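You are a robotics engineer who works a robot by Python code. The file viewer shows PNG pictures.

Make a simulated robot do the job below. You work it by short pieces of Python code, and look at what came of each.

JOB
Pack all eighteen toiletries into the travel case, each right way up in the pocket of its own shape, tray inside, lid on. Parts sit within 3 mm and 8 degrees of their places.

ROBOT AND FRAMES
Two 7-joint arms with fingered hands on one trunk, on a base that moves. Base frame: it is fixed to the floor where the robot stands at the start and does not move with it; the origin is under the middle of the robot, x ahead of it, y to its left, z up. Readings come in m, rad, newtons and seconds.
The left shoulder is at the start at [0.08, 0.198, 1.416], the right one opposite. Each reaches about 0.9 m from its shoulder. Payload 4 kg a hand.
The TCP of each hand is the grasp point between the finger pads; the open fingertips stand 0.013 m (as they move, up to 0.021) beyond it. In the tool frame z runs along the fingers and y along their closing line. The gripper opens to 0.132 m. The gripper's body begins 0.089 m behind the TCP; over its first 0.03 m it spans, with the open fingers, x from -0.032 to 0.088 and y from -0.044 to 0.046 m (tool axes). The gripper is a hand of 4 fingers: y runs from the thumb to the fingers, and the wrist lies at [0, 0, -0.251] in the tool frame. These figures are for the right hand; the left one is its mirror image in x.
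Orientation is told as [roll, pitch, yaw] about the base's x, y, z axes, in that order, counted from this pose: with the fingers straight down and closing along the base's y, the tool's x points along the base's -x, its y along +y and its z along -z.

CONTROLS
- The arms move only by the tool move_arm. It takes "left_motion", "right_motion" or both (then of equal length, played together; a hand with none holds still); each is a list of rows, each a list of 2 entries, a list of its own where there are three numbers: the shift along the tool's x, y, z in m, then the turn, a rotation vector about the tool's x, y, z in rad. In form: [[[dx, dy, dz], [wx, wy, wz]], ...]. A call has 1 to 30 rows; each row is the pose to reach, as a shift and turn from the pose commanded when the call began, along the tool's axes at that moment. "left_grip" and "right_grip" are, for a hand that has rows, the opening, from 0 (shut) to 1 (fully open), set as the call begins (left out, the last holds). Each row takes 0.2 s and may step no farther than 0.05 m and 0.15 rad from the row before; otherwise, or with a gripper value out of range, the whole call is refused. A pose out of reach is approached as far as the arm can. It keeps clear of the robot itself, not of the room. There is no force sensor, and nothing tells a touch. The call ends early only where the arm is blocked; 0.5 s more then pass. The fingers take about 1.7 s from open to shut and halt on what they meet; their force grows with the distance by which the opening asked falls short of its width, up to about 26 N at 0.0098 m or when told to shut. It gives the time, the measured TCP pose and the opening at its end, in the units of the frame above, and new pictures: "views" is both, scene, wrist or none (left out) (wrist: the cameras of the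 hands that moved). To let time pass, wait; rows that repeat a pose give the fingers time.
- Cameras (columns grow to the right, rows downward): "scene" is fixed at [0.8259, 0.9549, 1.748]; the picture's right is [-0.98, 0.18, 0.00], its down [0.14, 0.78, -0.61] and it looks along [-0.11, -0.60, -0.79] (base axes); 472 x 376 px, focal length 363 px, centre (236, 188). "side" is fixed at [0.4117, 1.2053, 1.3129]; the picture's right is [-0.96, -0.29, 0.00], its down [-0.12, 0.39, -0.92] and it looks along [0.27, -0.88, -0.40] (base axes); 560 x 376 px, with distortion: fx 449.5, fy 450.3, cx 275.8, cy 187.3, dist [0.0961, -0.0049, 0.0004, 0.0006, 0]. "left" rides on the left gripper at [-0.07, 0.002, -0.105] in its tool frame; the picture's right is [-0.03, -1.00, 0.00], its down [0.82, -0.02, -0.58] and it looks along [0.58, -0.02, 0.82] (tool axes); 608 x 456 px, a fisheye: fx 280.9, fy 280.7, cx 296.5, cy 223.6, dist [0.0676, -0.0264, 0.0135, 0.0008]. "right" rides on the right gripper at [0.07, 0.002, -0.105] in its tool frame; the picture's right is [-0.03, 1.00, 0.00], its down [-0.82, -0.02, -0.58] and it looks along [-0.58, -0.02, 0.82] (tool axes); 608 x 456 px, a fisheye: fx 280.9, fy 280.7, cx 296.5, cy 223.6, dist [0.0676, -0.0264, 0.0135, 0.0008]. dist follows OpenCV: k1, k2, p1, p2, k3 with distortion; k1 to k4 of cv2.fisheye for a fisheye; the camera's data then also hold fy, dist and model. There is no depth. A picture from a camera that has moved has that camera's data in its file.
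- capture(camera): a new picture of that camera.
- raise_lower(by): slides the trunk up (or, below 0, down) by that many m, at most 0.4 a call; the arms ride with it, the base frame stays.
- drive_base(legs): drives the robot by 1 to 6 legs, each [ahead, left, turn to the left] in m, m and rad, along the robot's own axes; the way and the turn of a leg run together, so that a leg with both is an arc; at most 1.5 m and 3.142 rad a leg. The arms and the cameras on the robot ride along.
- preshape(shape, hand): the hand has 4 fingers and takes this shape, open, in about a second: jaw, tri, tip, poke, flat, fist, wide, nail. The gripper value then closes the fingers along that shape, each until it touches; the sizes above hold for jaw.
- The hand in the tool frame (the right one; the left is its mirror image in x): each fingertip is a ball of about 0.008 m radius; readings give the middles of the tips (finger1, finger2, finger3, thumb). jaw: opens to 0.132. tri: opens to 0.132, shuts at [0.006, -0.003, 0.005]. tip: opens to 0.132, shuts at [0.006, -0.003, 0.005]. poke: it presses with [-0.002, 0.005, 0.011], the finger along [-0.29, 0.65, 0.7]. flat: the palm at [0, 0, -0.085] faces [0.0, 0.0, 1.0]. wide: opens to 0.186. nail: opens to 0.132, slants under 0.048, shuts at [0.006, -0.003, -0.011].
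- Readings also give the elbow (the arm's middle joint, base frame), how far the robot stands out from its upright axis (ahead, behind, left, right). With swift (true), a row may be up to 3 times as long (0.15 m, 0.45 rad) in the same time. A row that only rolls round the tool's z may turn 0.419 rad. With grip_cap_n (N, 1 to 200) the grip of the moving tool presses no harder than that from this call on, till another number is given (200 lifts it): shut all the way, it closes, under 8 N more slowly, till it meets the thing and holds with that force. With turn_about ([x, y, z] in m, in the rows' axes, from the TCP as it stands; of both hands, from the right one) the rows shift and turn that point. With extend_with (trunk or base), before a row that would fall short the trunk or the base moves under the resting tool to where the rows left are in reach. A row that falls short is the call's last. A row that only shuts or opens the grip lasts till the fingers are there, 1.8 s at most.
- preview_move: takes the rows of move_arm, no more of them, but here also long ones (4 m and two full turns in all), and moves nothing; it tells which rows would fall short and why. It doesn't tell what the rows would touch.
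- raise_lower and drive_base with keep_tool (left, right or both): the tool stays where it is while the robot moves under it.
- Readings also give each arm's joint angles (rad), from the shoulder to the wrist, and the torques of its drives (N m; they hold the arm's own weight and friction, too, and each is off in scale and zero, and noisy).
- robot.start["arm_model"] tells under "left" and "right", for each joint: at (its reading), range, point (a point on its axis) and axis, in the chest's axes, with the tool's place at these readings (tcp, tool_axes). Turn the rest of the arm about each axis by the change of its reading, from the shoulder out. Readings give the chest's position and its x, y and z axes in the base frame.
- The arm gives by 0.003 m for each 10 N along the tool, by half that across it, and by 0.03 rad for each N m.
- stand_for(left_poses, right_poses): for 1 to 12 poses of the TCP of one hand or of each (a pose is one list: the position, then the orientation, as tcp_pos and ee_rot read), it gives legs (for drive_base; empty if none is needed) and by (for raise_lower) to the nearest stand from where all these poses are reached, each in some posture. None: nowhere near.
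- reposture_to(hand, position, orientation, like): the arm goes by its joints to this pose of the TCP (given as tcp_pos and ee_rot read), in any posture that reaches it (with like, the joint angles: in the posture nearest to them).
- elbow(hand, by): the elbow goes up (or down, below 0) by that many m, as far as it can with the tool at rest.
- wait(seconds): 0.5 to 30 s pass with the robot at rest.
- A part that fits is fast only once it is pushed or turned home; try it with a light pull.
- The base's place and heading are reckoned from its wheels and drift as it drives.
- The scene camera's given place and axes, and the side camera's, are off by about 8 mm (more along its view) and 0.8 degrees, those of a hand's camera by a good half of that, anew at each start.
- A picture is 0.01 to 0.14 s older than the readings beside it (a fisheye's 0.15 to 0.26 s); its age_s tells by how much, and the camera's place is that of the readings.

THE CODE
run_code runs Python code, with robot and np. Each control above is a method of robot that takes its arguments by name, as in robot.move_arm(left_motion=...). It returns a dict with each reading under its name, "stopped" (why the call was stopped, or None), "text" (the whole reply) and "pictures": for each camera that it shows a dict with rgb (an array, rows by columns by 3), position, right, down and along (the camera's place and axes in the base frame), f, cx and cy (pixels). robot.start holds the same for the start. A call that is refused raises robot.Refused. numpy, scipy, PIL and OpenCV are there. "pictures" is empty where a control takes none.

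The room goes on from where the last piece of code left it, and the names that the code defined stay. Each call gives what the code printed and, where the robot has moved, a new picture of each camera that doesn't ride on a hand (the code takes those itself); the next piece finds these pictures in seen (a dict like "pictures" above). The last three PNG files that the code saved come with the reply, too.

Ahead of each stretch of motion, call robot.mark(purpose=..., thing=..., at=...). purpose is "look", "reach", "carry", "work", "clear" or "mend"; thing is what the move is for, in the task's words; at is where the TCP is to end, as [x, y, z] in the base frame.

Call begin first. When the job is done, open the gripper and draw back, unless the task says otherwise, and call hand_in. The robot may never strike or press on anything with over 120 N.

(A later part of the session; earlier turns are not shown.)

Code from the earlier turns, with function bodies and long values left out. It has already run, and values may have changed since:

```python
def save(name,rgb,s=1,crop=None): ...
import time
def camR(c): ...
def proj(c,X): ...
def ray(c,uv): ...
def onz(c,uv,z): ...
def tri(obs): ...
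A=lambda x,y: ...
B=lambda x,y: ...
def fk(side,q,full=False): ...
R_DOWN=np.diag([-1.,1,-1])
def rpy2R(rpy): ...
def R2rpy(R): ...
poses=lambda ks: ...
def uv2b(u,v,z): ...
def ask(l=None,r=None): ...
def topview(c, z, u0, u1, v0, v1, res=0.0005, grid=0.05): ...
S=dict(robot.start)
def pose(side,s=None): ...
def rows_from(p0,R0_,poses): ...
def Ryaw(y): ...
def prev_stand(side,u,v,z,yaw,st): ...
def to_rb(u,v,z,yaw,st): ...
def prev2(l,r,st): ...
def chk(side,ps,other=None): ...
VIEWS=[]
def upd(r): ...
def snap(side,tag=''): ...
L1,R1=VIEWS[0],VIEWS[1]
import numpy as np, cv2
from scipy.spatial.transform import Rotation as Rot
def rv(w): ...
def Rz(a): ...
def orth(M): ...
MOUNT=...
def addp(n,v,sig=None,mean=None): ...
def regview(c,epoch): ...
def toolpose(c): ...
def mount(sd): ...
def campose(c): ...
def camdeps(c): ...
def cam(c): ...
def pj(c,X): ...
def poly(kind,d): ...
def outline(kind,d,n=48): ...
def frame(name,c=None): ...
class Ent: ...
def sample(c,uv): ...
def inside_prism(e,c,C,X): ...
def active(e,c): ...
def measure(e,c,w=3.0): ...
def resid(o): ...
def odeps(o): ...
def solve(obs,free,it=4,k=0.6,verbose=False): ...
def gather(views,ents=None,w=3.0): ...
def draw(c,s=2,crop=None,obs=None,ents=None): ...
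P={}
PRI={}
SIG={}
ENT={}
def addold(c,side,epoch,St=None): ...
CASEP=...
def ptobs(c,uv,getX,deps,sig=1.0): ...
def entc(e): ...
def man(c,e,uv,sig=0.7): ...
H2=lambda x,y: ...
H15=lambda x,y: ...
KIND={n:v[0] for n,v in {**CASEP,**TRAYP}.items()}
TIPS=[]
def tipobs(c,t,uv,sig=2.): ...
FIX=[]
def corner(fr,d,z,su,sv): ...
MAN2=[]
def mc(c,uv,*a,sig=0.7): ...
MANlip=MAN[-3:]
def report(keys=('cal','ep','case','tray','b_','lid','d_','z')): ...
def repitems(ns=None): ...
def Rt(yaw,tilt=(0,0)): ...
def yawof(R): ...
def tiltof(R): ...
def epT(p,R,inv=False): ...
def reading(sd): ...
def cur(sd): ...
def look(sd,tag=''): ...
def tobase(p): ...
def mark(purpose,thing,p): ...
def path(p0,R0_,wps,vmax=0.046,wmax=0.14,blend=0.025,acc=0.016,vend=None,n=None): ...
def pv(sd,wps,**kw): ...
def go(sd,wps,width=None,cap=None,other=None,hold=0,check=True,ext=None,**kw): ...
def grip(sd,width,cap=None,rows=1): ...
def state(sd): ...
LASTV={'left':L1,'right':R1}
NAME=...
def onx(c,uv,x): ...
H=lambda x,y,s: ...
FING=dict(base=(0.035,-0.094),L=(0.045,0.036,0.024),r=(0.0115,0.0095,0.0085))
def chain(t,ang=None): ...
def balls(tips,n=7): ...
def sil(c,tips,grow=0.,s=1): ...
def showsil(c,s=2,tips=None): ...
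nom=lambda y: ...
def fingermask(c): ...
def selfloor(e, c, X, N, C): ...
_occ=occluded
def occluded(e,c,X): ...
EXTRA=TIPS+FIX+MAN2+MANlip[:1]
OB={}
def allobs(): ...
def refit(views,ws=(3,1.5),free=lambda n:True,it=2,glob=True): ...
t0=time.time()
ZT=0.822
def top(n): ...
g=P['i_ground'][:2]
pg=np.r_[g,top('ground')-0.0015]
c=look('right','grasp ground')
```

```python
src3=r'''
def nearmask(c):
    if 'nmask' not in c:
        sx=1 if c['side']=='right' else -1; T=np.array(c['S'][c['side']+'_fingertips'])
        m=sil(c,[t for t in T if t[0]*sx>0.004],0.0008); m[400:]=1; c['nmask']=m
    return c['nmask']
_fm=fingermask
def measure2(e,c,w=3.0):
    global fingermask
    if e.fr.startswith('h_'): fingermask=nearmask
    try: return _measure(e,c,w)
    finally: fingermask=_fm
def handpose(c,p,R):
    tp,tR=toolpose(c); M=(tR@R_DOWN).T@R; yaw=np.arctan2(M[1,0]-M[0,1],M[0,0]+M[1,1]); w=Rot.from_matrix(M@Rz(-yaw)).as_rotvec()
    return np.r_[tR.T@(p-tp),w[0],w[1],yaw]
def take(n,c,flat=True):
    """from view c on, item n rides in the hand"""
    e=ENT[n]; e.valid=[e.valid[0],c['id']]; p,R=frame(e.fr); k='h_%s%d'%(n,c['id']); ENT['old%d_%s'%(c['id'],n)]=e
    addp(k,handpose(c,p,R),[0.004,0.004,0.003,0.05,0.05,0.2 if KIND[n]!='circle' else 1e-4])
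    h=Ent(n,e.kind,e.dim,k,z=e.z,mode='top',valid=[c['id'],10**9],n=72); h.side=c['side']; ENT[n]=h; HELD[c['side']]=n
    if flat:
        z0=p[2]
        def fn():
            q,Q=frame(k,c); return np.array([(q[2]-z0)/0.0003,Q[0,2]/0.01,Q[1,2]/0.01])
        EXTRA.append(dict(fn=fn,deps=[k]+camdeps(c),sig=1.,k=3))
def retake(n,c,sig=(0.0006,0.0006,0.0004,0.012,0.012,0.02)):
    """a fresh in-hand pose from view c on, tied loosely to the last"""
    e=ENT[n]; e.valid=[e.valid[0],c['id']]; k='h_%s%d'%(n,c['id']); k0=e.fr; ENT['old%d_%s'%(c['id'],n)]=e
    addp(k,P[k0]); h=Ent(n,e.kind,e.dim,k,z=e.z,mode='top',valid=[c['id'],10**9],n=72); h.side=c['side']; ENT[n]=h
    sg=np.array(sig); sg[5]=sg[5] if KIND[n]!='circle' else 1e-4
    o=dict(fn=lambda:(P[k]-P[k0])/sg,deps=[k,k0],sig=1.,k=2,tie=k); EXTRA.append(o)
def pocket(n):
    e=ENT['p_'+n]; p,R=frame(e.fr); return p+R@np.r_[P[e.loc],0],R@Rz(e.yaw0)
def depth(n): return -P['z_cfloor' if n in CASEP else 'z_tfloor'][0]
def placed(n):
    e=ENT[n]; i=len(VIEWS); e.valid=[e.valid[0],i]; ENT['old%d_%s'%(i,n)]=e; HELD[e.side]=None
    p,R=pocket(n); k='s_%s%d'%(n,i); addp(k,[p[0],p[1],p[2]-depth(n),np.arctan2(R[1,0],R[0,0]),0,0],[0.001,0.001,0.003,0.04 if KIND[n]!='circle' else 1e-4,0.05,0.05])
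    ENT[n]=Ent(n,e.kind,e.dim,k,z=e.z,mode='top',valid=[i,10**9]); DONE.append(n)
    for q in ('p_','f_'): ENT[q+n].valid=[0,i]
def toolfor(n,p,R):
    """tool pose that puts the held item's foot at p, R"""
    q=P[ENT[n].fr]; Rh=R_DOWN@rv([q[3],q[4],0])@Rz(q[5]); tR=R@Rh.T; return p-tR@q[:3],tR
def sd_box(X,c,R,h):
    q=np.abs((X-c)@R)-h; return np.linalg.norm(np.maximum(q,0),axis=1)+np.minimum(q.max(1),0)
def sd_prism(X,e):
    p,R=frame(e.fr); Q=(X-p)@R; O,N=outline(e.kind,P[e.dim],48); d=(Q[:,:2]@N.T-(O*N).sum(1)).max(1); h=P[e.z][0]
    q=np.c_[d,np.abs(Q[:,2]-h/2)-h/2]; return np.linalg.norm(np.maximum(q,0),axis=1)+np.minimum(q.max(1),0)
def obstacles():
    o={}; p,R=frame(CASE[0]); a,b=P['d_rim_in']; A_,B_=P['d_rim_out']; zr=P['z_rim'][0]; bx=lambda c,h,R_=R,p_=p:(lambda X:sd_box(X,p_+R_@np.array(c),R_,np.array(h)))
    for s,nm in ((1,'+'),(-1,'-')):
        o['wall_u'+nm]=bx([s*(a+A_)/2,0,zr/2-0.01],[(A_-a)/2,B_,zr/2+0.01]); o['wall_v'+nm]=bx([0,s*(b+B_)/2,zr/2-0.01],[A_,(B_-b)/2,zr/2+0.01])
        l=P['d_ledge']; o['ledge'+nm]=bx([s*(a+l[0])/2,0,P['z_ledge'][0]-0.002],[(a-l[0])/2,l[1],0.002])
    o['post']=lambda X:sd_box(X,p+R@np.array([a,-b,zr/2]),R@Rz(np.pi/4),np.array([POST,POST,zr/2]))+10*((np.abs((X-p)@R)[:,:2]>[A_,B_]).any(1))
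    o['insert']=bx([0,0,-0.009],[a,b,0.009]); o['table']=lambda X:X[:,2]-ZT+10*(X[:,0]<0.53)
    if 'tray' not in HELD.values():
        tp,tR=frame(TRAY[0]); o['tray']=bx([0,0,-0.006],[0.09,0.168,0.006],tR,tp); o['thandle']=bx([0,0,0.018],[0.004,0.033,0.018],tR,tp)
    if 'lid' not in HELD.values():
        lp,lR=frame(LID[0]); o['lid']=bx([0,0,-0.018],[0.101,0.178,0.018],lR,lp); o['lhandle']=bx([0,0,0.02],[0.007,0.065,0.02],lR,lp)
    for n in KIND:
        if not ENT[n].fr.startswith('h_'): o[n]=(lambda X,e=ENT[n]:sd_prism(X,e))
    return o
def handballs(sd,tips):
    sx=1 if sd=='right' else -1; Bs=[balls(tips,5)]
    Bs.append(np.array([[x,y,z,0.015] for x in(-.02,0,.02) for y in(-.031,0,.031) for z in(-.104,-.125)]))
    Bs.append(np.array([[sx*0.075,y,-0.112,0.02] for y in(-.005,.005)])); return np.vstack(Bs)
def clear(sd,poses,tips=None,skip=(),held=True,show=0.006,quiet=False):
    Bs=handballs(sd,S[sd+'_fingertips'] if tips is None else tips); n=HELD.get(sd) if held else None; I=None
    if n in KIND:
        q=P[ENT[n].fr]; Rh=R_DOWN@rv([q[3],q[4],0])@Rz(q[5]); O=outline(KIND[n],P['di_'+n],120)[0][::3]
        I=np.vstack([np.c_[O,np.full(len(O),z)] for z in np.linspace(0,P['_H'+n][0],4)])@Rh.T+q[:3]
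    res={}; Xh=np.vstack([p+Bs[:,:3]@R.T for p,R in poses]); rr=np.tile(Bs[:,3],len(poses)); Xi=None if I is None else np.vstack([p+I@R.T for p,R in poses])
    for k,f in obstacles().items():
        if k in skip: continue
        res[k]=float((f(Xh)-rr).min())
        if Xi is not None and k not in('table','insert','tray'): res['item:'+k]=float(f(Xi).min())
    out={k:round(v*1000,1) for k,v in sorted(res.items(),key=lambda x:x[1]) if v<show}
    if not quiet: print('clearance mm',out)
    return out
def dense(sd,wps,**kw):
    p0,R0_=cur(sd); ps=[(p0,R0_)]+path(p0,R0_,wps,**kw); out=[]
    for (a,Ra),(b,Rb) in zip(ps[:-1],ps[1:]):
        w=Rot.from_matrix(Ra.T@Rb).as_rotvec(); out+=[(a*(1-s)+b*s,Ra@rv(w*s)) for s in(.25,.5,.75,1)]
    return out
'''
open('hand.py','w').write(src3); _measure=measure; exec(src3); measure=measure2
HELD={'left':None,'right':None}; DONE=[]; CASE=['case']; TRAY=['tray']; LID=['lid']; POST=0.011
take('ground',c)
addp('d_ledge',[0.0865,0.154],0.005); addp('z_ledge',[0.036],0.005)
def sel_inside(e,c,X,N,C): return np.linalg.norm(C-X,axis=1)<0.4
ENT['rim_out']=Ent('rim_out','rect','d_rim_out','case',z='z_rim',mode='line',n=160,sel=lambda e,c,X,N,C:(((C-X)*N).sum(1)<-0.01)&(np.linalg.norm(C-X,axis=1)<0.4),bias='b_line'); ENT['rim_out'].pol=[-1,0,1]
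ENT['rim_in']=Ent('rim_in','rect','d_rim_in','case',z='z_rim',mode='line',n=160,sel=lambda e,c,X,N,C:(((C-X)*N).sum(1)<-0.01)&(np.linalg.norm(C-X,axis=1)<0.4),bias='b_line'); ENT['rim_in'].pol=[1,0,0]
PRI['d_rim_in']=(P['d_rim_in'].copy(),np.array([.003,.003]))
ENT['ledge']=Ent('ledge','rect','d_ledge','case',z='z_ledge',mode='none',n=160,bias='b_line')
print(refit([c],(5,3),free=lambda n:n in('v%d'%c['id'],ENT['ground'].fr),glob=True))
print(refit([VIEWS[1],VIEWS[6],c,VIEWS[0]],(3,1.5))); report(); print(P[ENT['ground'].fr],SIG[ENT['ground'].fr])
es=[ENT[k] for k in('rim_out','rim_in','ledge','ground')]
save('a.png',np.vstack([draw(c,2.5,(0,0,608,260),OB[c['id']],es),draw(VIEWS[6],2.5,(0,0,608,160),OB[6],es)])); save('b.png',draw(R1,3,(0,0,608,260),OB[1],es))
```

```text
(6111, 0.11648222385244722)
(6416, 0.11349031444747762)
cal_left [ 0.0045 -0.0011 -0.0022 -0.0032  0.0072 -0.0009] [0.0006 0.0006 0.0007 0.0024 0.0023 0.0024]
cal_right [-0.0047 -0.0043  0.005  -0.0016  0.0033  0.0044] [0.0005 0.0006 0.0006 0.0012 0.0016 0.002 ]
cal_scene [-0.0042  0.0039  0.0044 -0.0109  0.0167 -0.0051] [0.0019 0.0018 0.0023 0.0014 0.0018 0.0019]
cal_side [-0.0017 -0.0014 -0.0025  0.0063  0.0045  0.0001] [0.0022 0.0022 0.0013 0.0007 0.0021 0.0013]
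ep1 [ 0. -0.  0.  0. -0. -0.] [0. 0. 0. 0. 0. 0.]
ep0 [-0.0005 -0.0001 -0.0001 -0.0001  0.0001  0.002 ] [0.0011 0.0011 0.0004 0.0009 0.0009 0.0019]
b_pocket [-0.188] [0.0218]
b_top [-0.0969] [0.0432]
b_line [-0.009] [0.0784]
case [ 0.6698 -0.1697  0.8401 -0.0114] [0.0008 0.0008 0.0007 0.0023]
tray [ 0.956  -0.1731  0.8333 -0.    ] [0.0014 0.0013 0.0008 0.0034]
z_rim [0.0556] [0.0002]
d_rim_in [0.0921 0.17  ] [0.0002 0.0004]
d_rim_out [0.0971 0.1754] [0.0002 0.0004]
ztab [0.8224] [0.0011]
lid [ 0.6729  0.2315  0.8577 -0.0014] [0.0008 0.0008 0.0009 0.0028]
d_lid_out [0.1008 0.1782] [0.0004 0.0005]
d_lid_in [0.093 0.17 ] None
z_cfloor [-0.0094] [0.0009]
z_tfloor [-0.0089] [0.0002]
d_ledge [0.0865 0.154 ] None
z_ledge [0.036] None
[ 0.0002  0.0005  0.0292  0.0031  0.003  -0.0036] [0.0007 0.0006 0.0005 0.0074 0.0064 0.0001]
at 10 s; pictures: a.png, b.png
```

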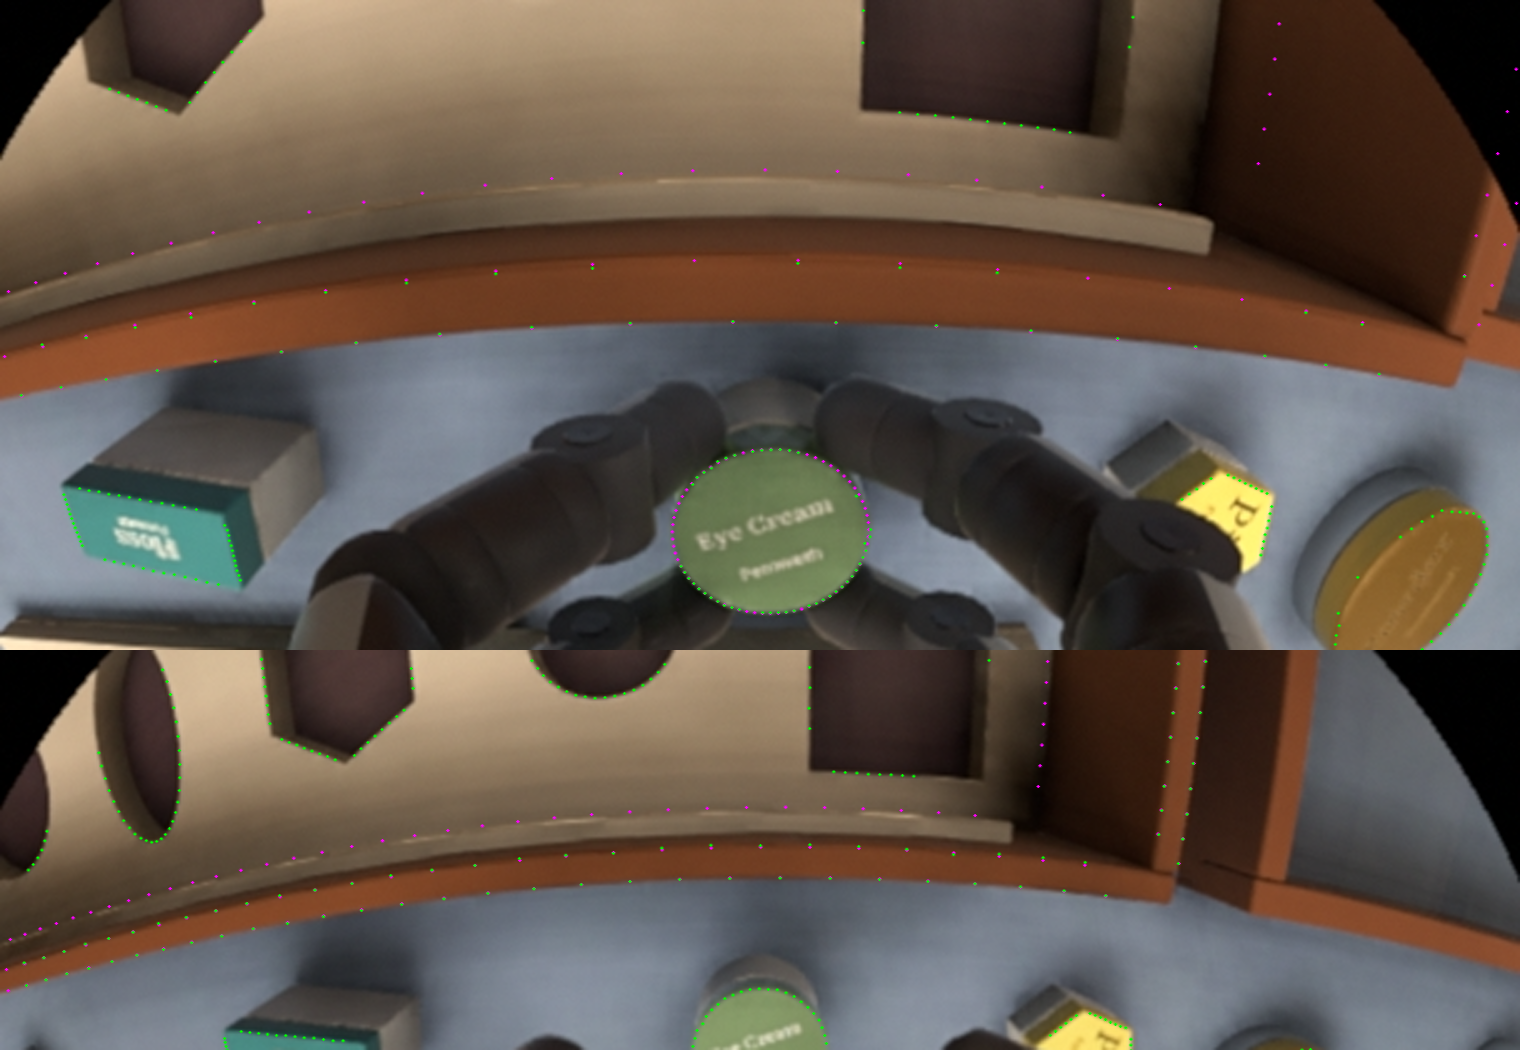

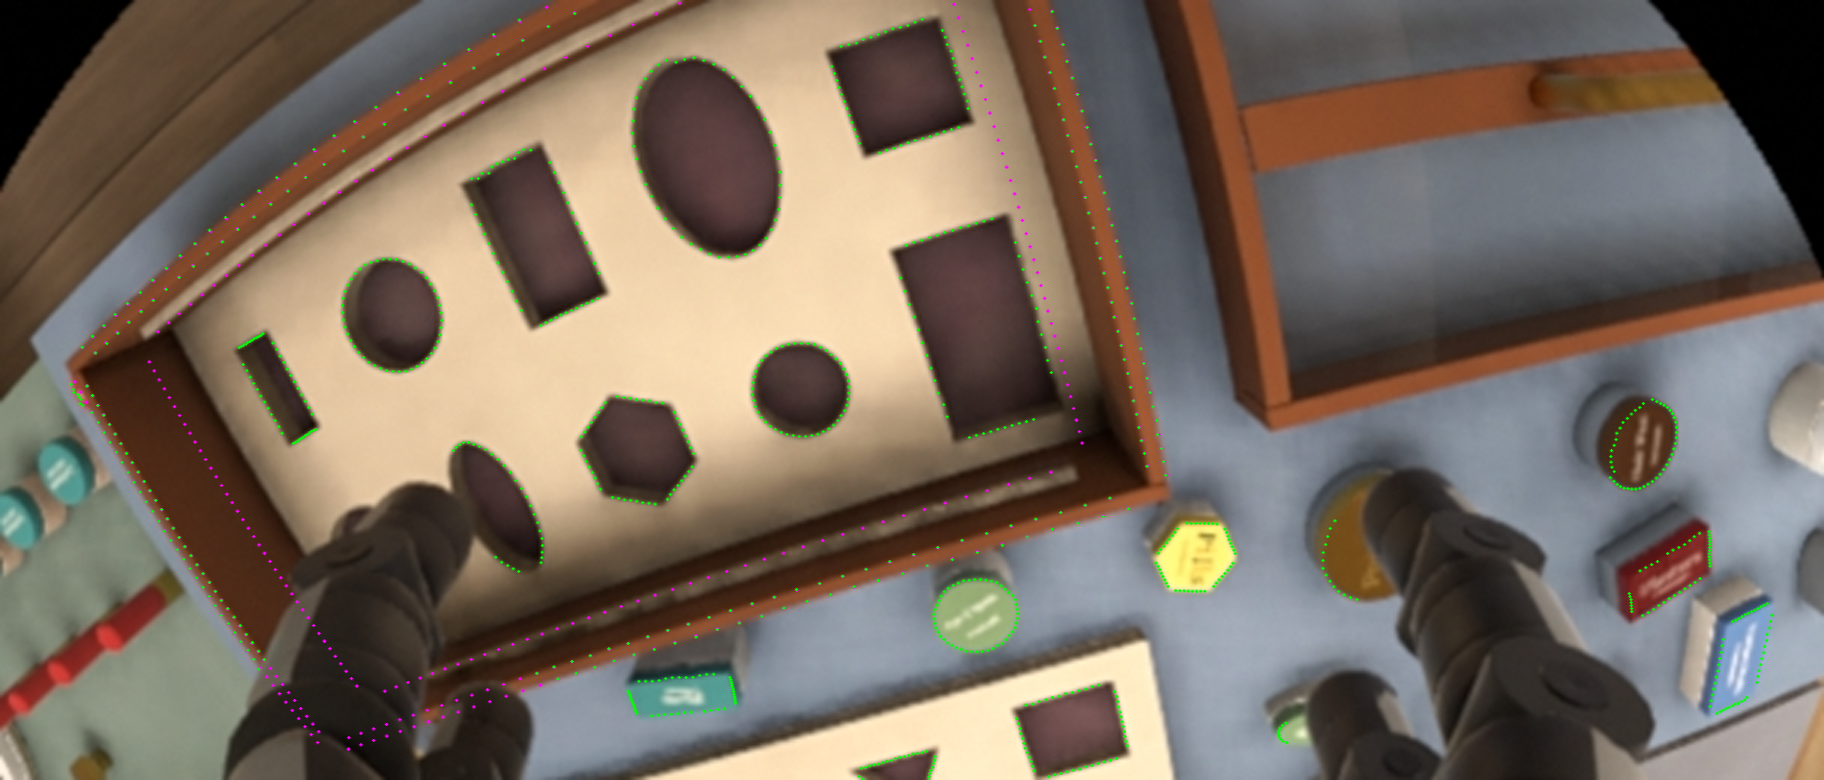

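```python
def cpt(loc): 
    def f():
        p,R=frame('case'); return p+R@loc()
    return f
c7=c
M3=[ptobs(c7,H(1213,253,2.5),cpt(lambda:np.r_[P['d_rim_in'][0],P['d_ledge'][1],P['z_ledge']]),['d_ledge','z_ledge']),ptobs(c7,H(1213,220,2.5),cpt(lambda:np.r_[P['d_ledge'],P['z_ledge']]),['d_ledge','z_ledge']),
ptobs(VIEWS[6],H(1013,193,2.5),cpt(lambda:np.r_[P['d_rim_in'][0],P['d_ledge'][1],P['z_ledge']]),['d_ledge','z_ledge']),ptobs(VIEWS[6],H(1012,173,2.5),cpt(lambda:np.r_[P['d_ledge'],P['z_ledge']]),['d_ledge','z_ledge']),
ptobs(R1,H(1077,478,3),cpt(lambda:np.r_[P['d_rim_in'][0],P['d_ledge'][1],P['z_ledge']]),['d_ledge','z_ledge']),
ptobs(c7,H(131,77,2.5),cpt(lambda:np.r_[P['l_phex']+P['dp_phex'][0]*np.array([.5,-.866]),P['z_cfloor']]),['z_cfloor']),
ptobs(c7,H(1093,128,2.5),cpt(lambda:np.r_[P['l_blue']+P['dp_blue']*np.array([.98,1]),P['z_cfloor']]),['z_cfloor'])]
solve(M3,lambda n:n in('d_ledge','z_ledge','z_cfloor')); print(P['d_ledge'],P['z_ledge'],P['z_cfloor'],[resid(o).round(1) for o in M3])
for n in CASEP: ENT['f_'+n].mode='none'
for k in OB: OB[k]=[o for o in OB[k] if o['e'].mode!='none']
FING['aa']=[44,24,-16]
def nearmask(c):
    if 'nmask' not in c:
        sx=1 if c['side']=='right' else -1; T=np.array(c['S'][c['side']+'_fingertips'])
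        m=sil(c,[t for t in T if t[0]*sx>0.004],-0.0003); m[400:]=1; c['nmask']=m
    return c['nmask']
c7.pop('nmask')
n='ground'; p0,R0_=cur('right'); pp,pR=pocket(n)
q=P[ENT[n].fr]; tp,tR=toolfor(n,pp+[0,0,0.004],pR@Rz(q[5]))
wps=[(np.r_[p0[:2],0.94],R0_),(np.r_[tp[:2],0.94],tR),(tp,tR)]
cl=clear('right',dense('right',wps,vend=0.008),show=0.015); print(tp,yawof(tR),tiltof(tR),pv('right',wps))
```

```text
[0.0874 0.1507] [0.0341] [-0.011] [array([-2.7,  2.2]), array([0.4, 0.2]), array([-0.2,  1.1]), array([ 1.1, -0.1]), array([ 0.7, -0.3]), array([-0.7,  0.2]), array([-1.6,  1.5])]
clearance mm {'item:wall_u+': 13.5}
[ 0.714  -0.1039  0.8733] -0.6522101116261495 [-0.1805 -0.1718] every row is in reach
at 10 s; pictures: scene, side
```

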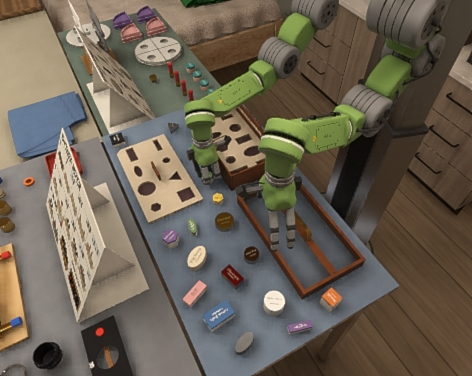

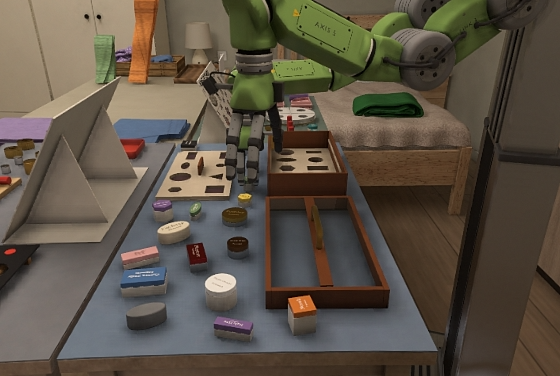

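```python
def offs(n,c=None):
    """foot of the held item against its pocket, in the pocket's parent axes"""
    sd=ENT[n].side; c=c or LASTV[sd]; p,R=frame(ENT[n].fr,c); pp,pR=pocket(n); M=pR.T@R
    sym={'circle':1e-9,'ellipse':180,'rect':180,'square':90,'hex':60,'tri':120}[KIND[n]]; y=np.degrees(np.arctan2(M[1,0],M[0,0])); y=(y+sym/2)%sym-sym/2
    print(n,'foot - pocket mm',((p-pp)*1000).round(2),'yaw %.2f'%y,'tilt',np.degrees([-R[1,2],R[0,2]]).round(2),'hand',P[ENT[n].fr],'view',P['v%d'%c['id']]); return p-pp,y
def local(c,extra=(),ws=(5,3,1.5)):
    names={'v%d'%c['id'],*extra}; n=HELD[c['side']]
    if n in KIND: names.add(ENT[n].fr)
    for w in ws:
        OB[c['id']]=gather([c],w=w); ob=[o for o in allobs() if names&set(odeps(o))]; r=solve(ob,lambda k:k in names,it=3)
    return r
def show(c,s=2.5,crop=(0,0,608,400),name='a.png'):
    save(name,draw(c,s,crop,OB.get(c['id']),[e for e in ENT.values() if e.mode in('top','pocket')]))
wps=[(np.r_[p0[:2],0.945],R0_),(np.r_[tp[:2],0.945],tR),(tp,tR)]
mark('carry',NAME[n],tp-[0,0,0.014])
go('right',wps,vend=0.008)
c=look('right','over '+n); retake(n,c); print(local(c)); offs(n); print(refit([c],(1.5,))); offs(n); state('right'); show(c)
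```

```text
(603, 0.14703421480919285)
ground foot - pocket mm [-0.83  0.4   6.48] yaw -0.00 tilt [-0.14 -0.2 ] hand [ 0.0001 -0.0002  0.0276  0.0047 -0.0036 -0.0036] view [-0.0001 -0.0003  0.0007 -0.0005  0.0015  0.001 ]
(7019, 0.1133529132952171)
ground foot - pocket mm [-0.81  0.37  6.47] yaw 0.00 tilt [-0.2  -0.19] hand [ 0.0002 -0.0003  0.0275  0.0036 -0.0032 -0.0036] view [-0.0001 -0.0002  0.0005 -0.0004  0.0012  0.0008]
right t 11.8 p [ 0.7132 -0.1026  0.874 ] yaw -0.92 tilt [-0.4 -0. ] w 0.0137 q [-0.541, -0.222, 0.681, 1.267, 2.395, 2.14, 1.07]
   tips [[0.0179, 0.0114, 0.0041], [-0.0182, 0.0116, 0.0041], [-0.0186, -0.0116, 0.0046], [0.0189, -0.0124, 0.0039]]
at 12 s; pictures: scene, side, a.png
```

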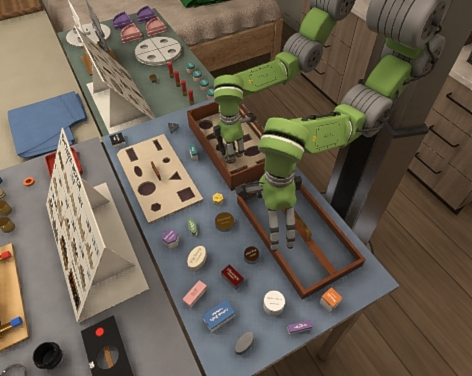

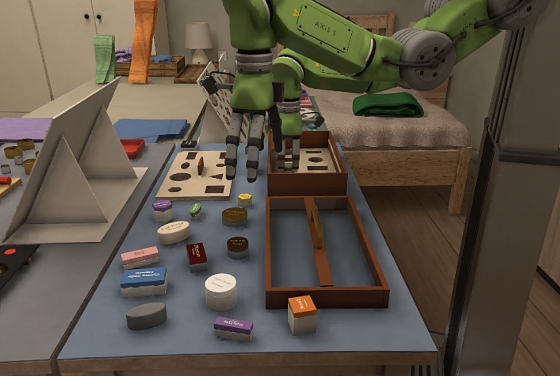

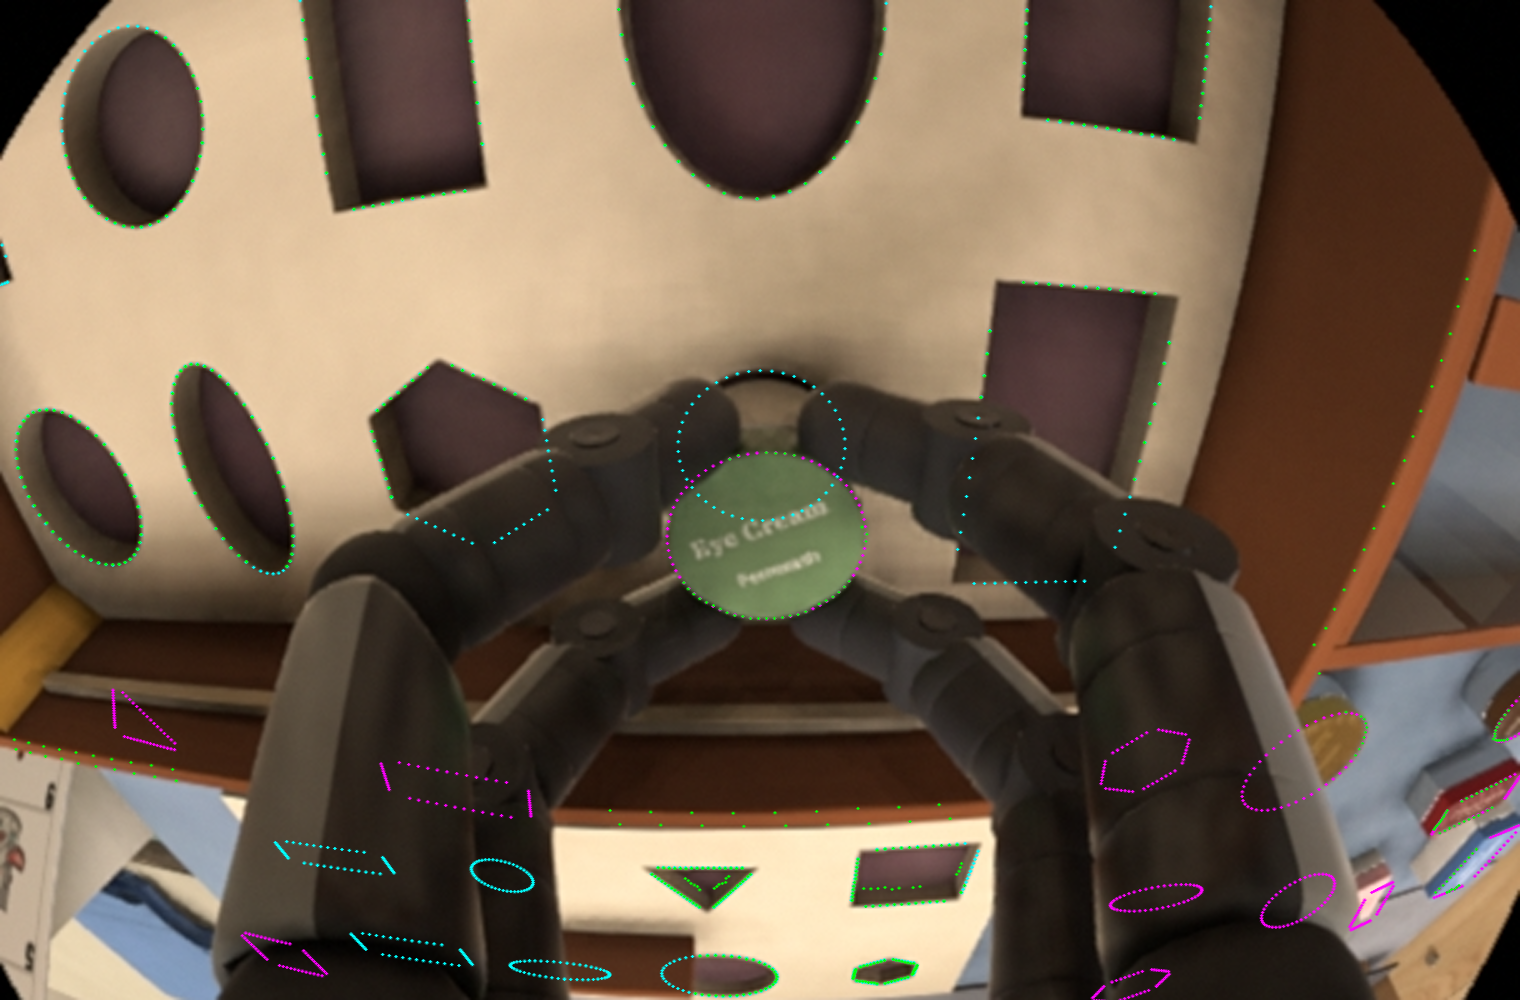

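```python
def target(n,dz,c=None,level=True):
    sd=ENT[n].side; c=c or LASTV[sd]; p,R=frame(ENT[n].fr,c); pp,pR=pocket(n); M=pR.T@R; y=np.arctan2(M[1,0],M[0,0])
    if KIND[n]!='circle':
        sym=np.radians({'ellipse':180,'rect':180,'square':90,'hex':60,'tri':120}[KIND[n]]); y=np.round(y/sym)*sym
    return toolfor(n,pp+pR@[0,0,dz],pR@Rz(y))
c=LASTV['right']; a=target(n,0.003); b=target(n,-depth(n)+0.0007)
clear('right',[a,b])
go('right',[a,b],blend=0.002,vmax=0.006,acc=0.003)
c=look('right','in '+n); retake(n,c); print(local(c)); offs(n); state('right'); print(b[0],yawof(b[1]),tiltof(b[1])); show(c)
```

```text
clearance mm {'insert': 4.6}
(464, 0.1165066914765101)
ground foot - pocket mm [  0.24  -0.59 -10.08] yaw -0.00 tilt [-0.14 -0.07] hand [ 0.0003 -0.0004  0.0274 -0.004  -0.     -0.0036] view [ 0.0013  0.0003 -0.0009 -0.0002  0.0012 -0.0014]
right t 13.1 p [ 0.7143 -0.1037  0.8574] yaw -0.95 tilt [ 0.08 -0.07] w 0.0133 q [-0.532, -0.201, 0.634, 1.251, 2.44, 2.073, 1.101]
   tips [[0.0179, 0.0114, 0.0041], [-0.0182, 0.0116, 0.0041], [-0.0186, -0.0116, 0.0046], [0.0189, -0.0124, 0.0039]]
[ 0.7141 -0.1031  0.8572] -0.9216883700636163 [-0.2008  0.1879]
at 13 s; pictures: scene, side, a.png
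```

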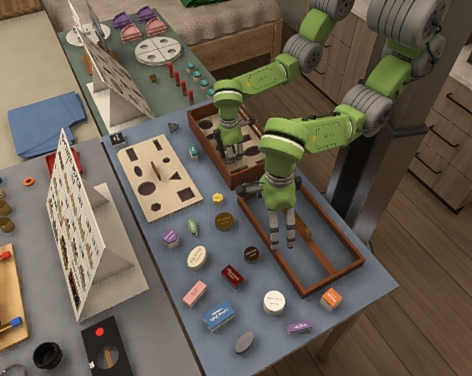

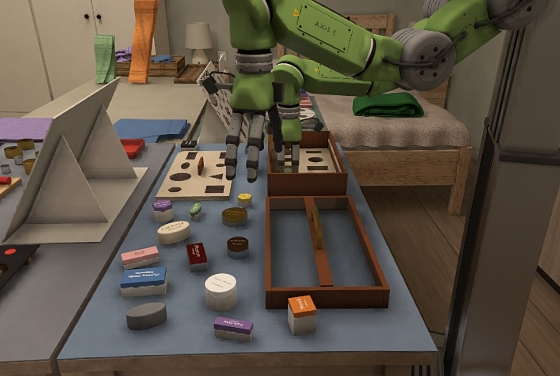

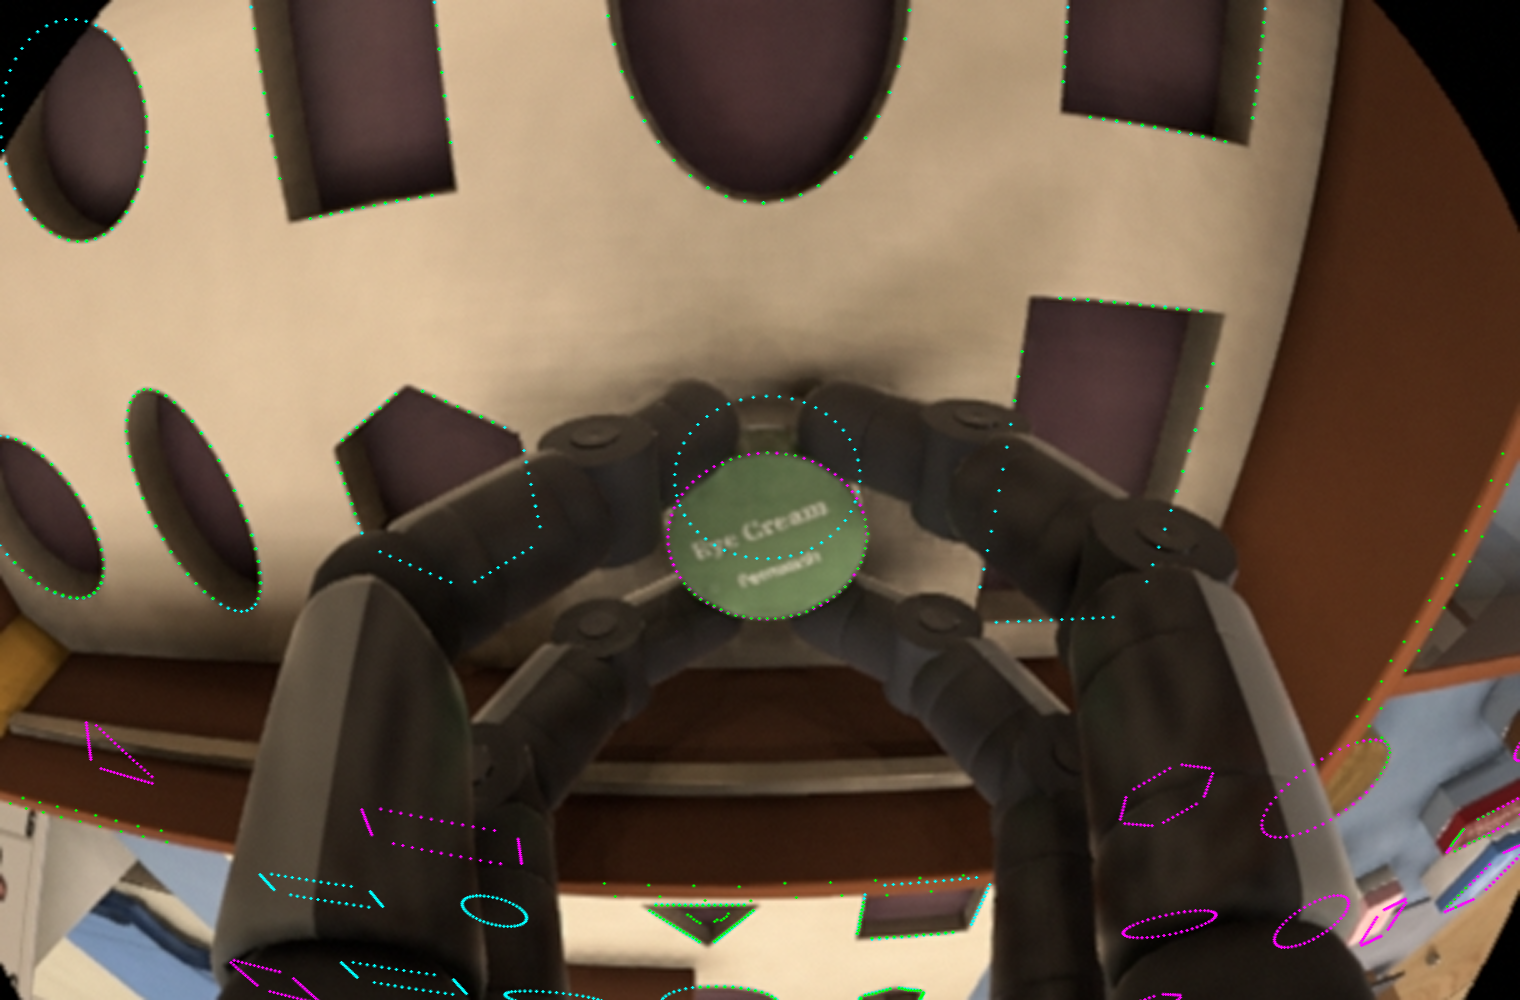

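```python
def disc(c,a,b):
    best=min(((np.linalg.norm((onx(c,a,0.018+s)-onx(c,b,-0.018+s))[1:]),s) for s in np.arange(0.004,0.016,0.0005)))
    s=best[1]; print('s',round(s,4),'err',round(best[0],4),onx(c,a,0.018+s),onx(c,b,-0.018+s))
c8=VIEWS[8]
disc(c8,H(975,418,2.5),H(931,622,2.5)); disc(c8,H(595,437,2.5),H(598,625,2.5)); disc(c8,H(1163,537,2.5),H(1072,757,2.5))
c6=VIEWS[6]
disc(c6,H(1322,514,3),H(1256,752,3)); disc(c6,H(553,540,3),H(582,763,3)); print(onx(c6,H(1522,674,3),0.029))
disc(R1,H(1483,538,3),H(1400,762,3)); print(onx(R1,H(1575,688,3),0.029))
save('b.png',showsil(c8,3)[300:1250])
```

```text
s 0.01 err 0.0015 [ 0.028   0.0276 -0.015 ] [-0.008   0.0262 -0.0145]
s 0.004 err 0.0045 [ 0.022  -0.0256 -0.0065] [-0.014  -0.0302 -0.0069]
s 0.01 err 0.0005 [ 0.028   0.0406 -0.0443] [-0.008   0.0404 -0.0438]
s 0.0095 err 0.0002 [ 0.0275  0.0462 -0.0161] [-0.0085  0.046  -0.016 ]
s 0.004 err 0.0045 [ 0.022  -0.0462 -0.0088] [-0.014  -0.0506 -0.0098]
[ 0.029   0.0504 -0.0504]
s 0.008 err 0.0002 [ 0.026   0.0692 -0.0177] [-0.01    0.0692 -0.018 ]
[ 0.029   0.0551 -0.0526]
at 13 s; pictures: b.png
```

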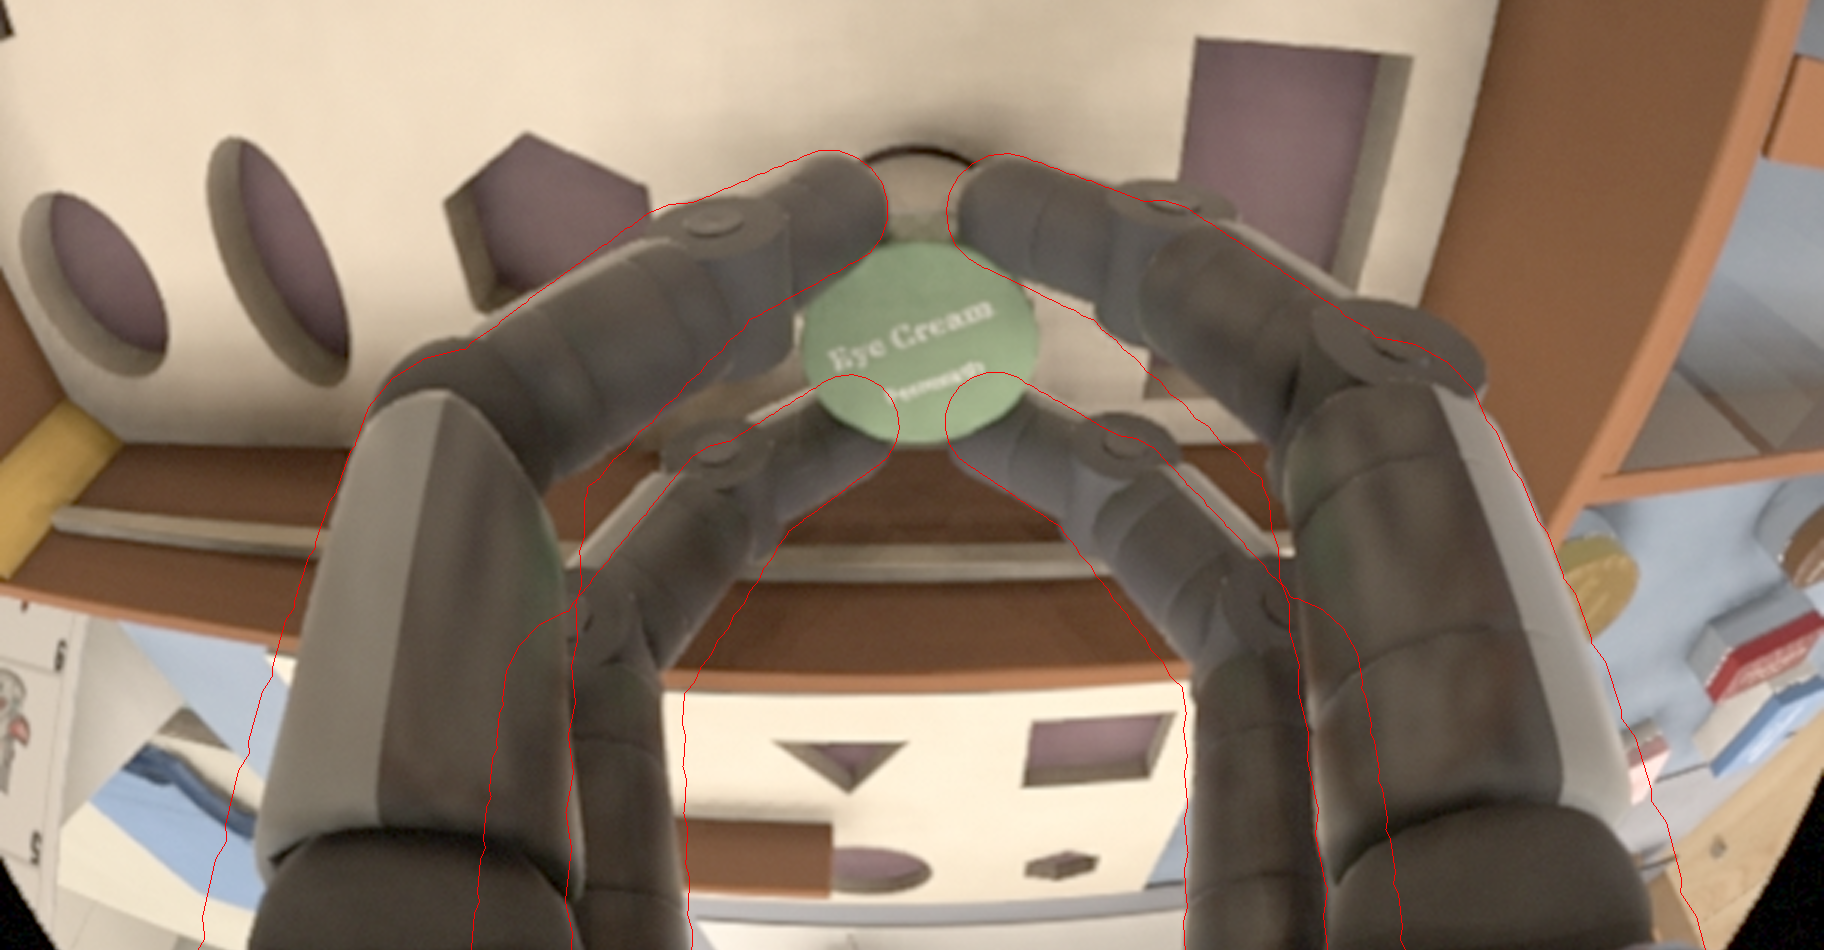

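```python
FY=[0.008,0.0115,0.036,0.074]; FD=np.array([(0.0242,-0.0133),(0.027,-0.0140),(0.046,-0.0162),(0.0685,-0.0185)]); FM=np.array([(0.039,-0.043),(0.0405,-0.0435),(0.0513,-0.0493),(0.056,-0.0505)])
def chain(t):
    t=np.array(t,float); sg=np.sign(t[1]) if abs(t[1])>1e-4 else 1; y=abs(t[1]); f=lambda T:np.array([t[0],sg*np.interp(y,FY,T[:,0]),np.interp(y,FY,T[:,1])])
    return [np.array([t[0],sg*0.031,-0.094]),f(FM),f(FD),t]
FING['r']=(0.0106,0.0092,0.0082)
from scipy.optimize import linprog
def fitin(n,tilt,d,yaw=0.,shrink=0.0002):
    """foot pose of item n, leaning by tilt (deg, rotation vector about the pocket parent's u,v), lowest edge d deep, centred in the play that is left"""
    pp,pR=pocket(n); Rp=frame(ENT['p_'+n].fr)[1]; R=Rp@rv(np.radians([tilt[0],tilt[1],0]))@Rp.T@pR@Rz(np.radians(yaw)); k=KIND[n]; di=P['di_'+n]-shrink
    O=outline(k,di,96)[0] if k in('circle','ellipse') else poly(k,di); M=pR.T@R
    Bt=np.c_[O,np.zeros(len(O))]@M.T; z0=-d-Bt[:,2].min(); Bt[:,2]+=z0; ax=M[:,2]
    lo=Bt[Bt[:,2]<=0]; pts_=[lo,lo-ax*(lo[:,2:]/ax[2])]; B2=np.roll(Bt,-1,0); m=(Bt[:,2]<=0)!=(B2[:,2]<=0)
    if m.any(): s=(Bt[m,2]/(Bt[m,2]-B2[m,2]))[:,None]; pts_.append(Bt[m]*(1-s)+B2[m]*s)
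    Q=np.vstack(pts_)[:,:2]; Op,Np=outline(k,P['dp_'+n],48); gap=(Op*Np).sum(1)-(Q@Np.T).max(0)
    from scipy.optimize import minimize
    x=minimize(lambda x:np.log(np.exp(-(gap*1000-Np@x)/0.3).sum()),np.zeros(2)).x/1000
    return pp+pR@np.r_[x,z0],R,float((gap-Np@x).min())
def trial(sd,n,hx,hyaw,below,ty,tilt,d,open_=0.003,yaw=0,lean=(0,0)):
    """hx: item's x in the hand; hyaw: item's yaw in the hand; below: tips under the item's top"""
    p,R,play=fitin(n,tilt,d,yaw); Rh=rv(np.radians([lean[0],lean[1],0]))@R_DOWN@Rz(np.radians(hyaw)); q=np.array([hx,0,0.005])+Rh@[0,0,-(P['_H'+n][0]-below)]
    tR=R@Rh.T; tp=p-tR@q; up=[(tp+[0,0,z],tR) for z in (0,.005,.01,.02,.03,.045,.06)]
    a=clear(sd,up,nom(ty),skip=(n,),held=False,quiet=True,show=0.005); b=clear(sd,up,nom(ty+open_),skip=(n,),held=False,quiet=True,show=0.004)
    print(n,'tilt',tilt,'d',d,'yaw %.0f'%yawof(tR),'play %.2f'%(play*1000),'held',a,'open',b); return tp,tR
repitems(['teal','orange','white','blue'])
for t in (0,6,9,12): trial('right','teal',0.018,-90,0.006,0.029,(0,t),0.006 if t==0 else 0.008)
for t in (10,13,16): trial('right','teal',0.0,0,0.006,0.0155,(-t,0),0.007)
for t in (0,6,9): trial('left','orange',0.0,0,0.006,0.0238,(0,t),0.008,yaw=90)
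for t in (0,6,9,12): trial('left','white',0.0,0,0.006,0.0252,(0,-t),0.008,yaw=90)
for t in (10,13,16): trial('left','blue',0.0,0,0.005,0.026,(t,0),0.008)
```

```text
teal    [ 0.8111 -0.1961] 78.4 top 0.8575 item [45.5 18.2] pocket [46.9 20.7] [-0.0436 -0.1338] sd [0.2 0.1]
orange  [0.7188 0.4516] 12.6 top 0.8637 item [35.1] pocket [37.5] [-0.0436  0.1335] sd [0.3]
white   [0.8488 0.3899] 2.3 top 0.8591 item [51.5] pocket [53.4] [ 0.0433 -0.1338] sd [0.3]
blue    [0.9856 0.3484] 6.3 top 0.8499 item [71.  39.7] pocket [73.4 41.5] [0.0433 0.1334] sd [0.4 0.5]
teal tilt (0, 0) d 0.006 yaw 89 play 0.87 held {'wall_u-': -3.2, 'ledge-': -0.4} open {'wall_u-': -5.2, 'ledge-': -2.0}
teal tilt (0, 6) d 0.008 yaw 89 play 0.57 held {'wall_u-': 2.8} open {'wall_u-': 0.8, 'ledge-': 2.9}
teal tilt (0, 9) d 0.008 yaw 89 play 0.52 held {} open {}
teal tilt (0, 12) d 0.008 yaw 89 play 1.46 held {} open {'wall_u-': 3.7}
teal tilt (-10, 0) d 0.007 yaw -1 play 0.87 held {'wall_v-': 3.5} open {'wall_v-': 1.5}
teal tilt (-13, 0) d 0.007 yaw -1 play 0.87 held {} open {}
teal tilt (-16, 0) d 0.007 yaw -1 play 0.81 held {} open {}
orange tilt (0, 0) d 0.008 yaw 89 play 1.40 held {'wall_u-': 0.4} open {'wall_u-': -1.7, 'ledge-': 3.5}
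orange tilt (0, 6) d 0.008 yaw 89 play 1.08 held {} open {}
orange tilt (0, 9) d 0.008 yaw 89 play 0.98 held {} open {}
white tilt (0, 0) d 0.008 yaw 89 play 1.15 held {'post': -1.7, 'wall_u+': -1.6, 'ledge+': 2.1} open {'wall_u+': -2.8, 'post': -2.5, 'ledge+': 0.2}
white tilt (0, -6) d 0.008 yaw 89 play 0.86 held {'post': 3.4} open {'post': 2.1}
white tilt (0, -9) d 0.008 yaw 89 play 0.80 held {} open {}
white tilt (0, -12) d 0.008 yaw 89 play 0.72 held {} open {}
blue tilt (10, 0) d 0.008 yaw -1 play 0.68 held {'wall_v+': -4.2} open {'wall_v+': -6.2}
blue tilt (13, 0) d 0.008 yaw -1 play 1.37 held {'wall_v+': -3.2, 'insert': 4.9} open {'wall_v+': -5.1}
blue tilt (16, 0) d 0.008 yaw -1 play 1.37 held {'wall_v+': -3.1, 'insert': 4.3} open {'wall_v+': -5.2, 'insert': 3.4}
at 13 s; pictures: none, as the robot has not moved
```

```python
def fitin(n,tilt,d,yaw=0.,shrink=0.0002,bias=0.):
    pp,pR=pocket(n); Rp=frame(ENT['p_'+n].fr)[1]; R=Rp@rv(np.radians([tilt[0],tilt[1],0]))@Rp.T@pR@Rz(np.radians(yaw)); k=KIND[n]; di=P['di_'+n]-shrink
    O=outline(k,di,96)[0] if k in('circle','ellipse') else poly(k,di); M=pR.T@R
    Bt=np.c_[O,np.zeros(len(O))]@M.T; z0=-d-Bt[:,2].min(); Bt[:,2]+=z0; ax=M[:,2]
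    lo=Bt[Bt[:,2]<=0]; Q=np.vstack([Bt,lo-ax*(lo[:,2:]/ax[2])])[:,:2]; Op,Np=outline(k,P['dp_'+n],48); gap=(Op*Np).sum(1)-(Q@Np.T).max(0)
    from scipy.optimize import minimize
    x=minimize(lambda x:np.log(np.exp(-(gap*1000-Np@x)/0.3).sum()),np.zeros(2)).x/1000; play=float((gap-Np@x).min())
    if bias and np.linalg.norm(ax[:2])>1e-3: x=x+bias*ax[:2]/np.linalg.norm(ax[:2])
    return pp+pR@np.r_[x,z0],R,play
def grasppose(n,yaw,below=0.006,hx=0.,hy=0.,lean=(0,0)):
    R=Rt(yaw,lean); return np.r_[P['i_'+n][:2],top(n)-below]-R@np.array([hx,hy,0.005]),R
def iyaw(n): return np.degrees(P['i_'+n][3])
p0,R0_=cur('right')
mark('clear',NAME['ground'],[p0[0],p0[1],0.925])
grip('right',0.030); placed('ground')
n='teal'; gp,gR=grasppose(n,iyaw(n)-90,hx=0.018)
wps=[(np.r_[p0[:2],0.93],R0_),(np.r_[gp[:2],0.93],gR),(np.r_[gp[:2],0.885],gR)]
clear('right',dense('right',wps)+[(gp,gR)],nom(0.008+0.032),show=0.01)
mark('reach',NAME[n],gp)
go('right',wps,width=0.064)
c=look('right','hover '+n); print(local(c)); print(refit([c],(3,1.5))); state('right'); repitems([n,'tri','black']); print(P[ENT['ground'].fr],pocket('ground')[0]); show(c)
```

```text
clearance mm {'insert': 8.7, 'teal': 9.2}
(394, 0.15081309563615353)
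(7891, 0.11272350615028762)
right t 16.6 p [ 0.8287 -0.1994  0.8836] yaw -11.49 tilt [0.21 0.82] w 0.0635 q [-0.286, 0.244, 0.48, 0.92, 2.464, 2.032, 1.063]
   tips [[0.0174, 0.0392, 0.005], [-0.0178, 0.0402, 0.0054], [-0.0174, -0.0404, 0.0055], [0.0185, -0.0403, 0.005]]
teal    [ 0.8103 -0.1952] 78.4 top 0.8578 item [45.3 18.1] pocket [46.9 20.7] [-0.0435 -0.1337] sd [0.2 0.1]
tri     [ 0.8178 -0.3586] 52.0 top 0.8341 item [45.4] pocket [52.6] [-0.0509  0.0419] sd [1.2]
black   [ 1.0221 -0.395 ] -3.2 top 0.8424 item [45.2] pocket [47.3] [-0.0512  0.1261] sd [0.7]
[ 0.7139 -0.1035  0.8291 -0.0115  0.      0.    ] [ 0.7134 -0.103   0.8402]
at 17 s; pictures: scene, side, a.png
```

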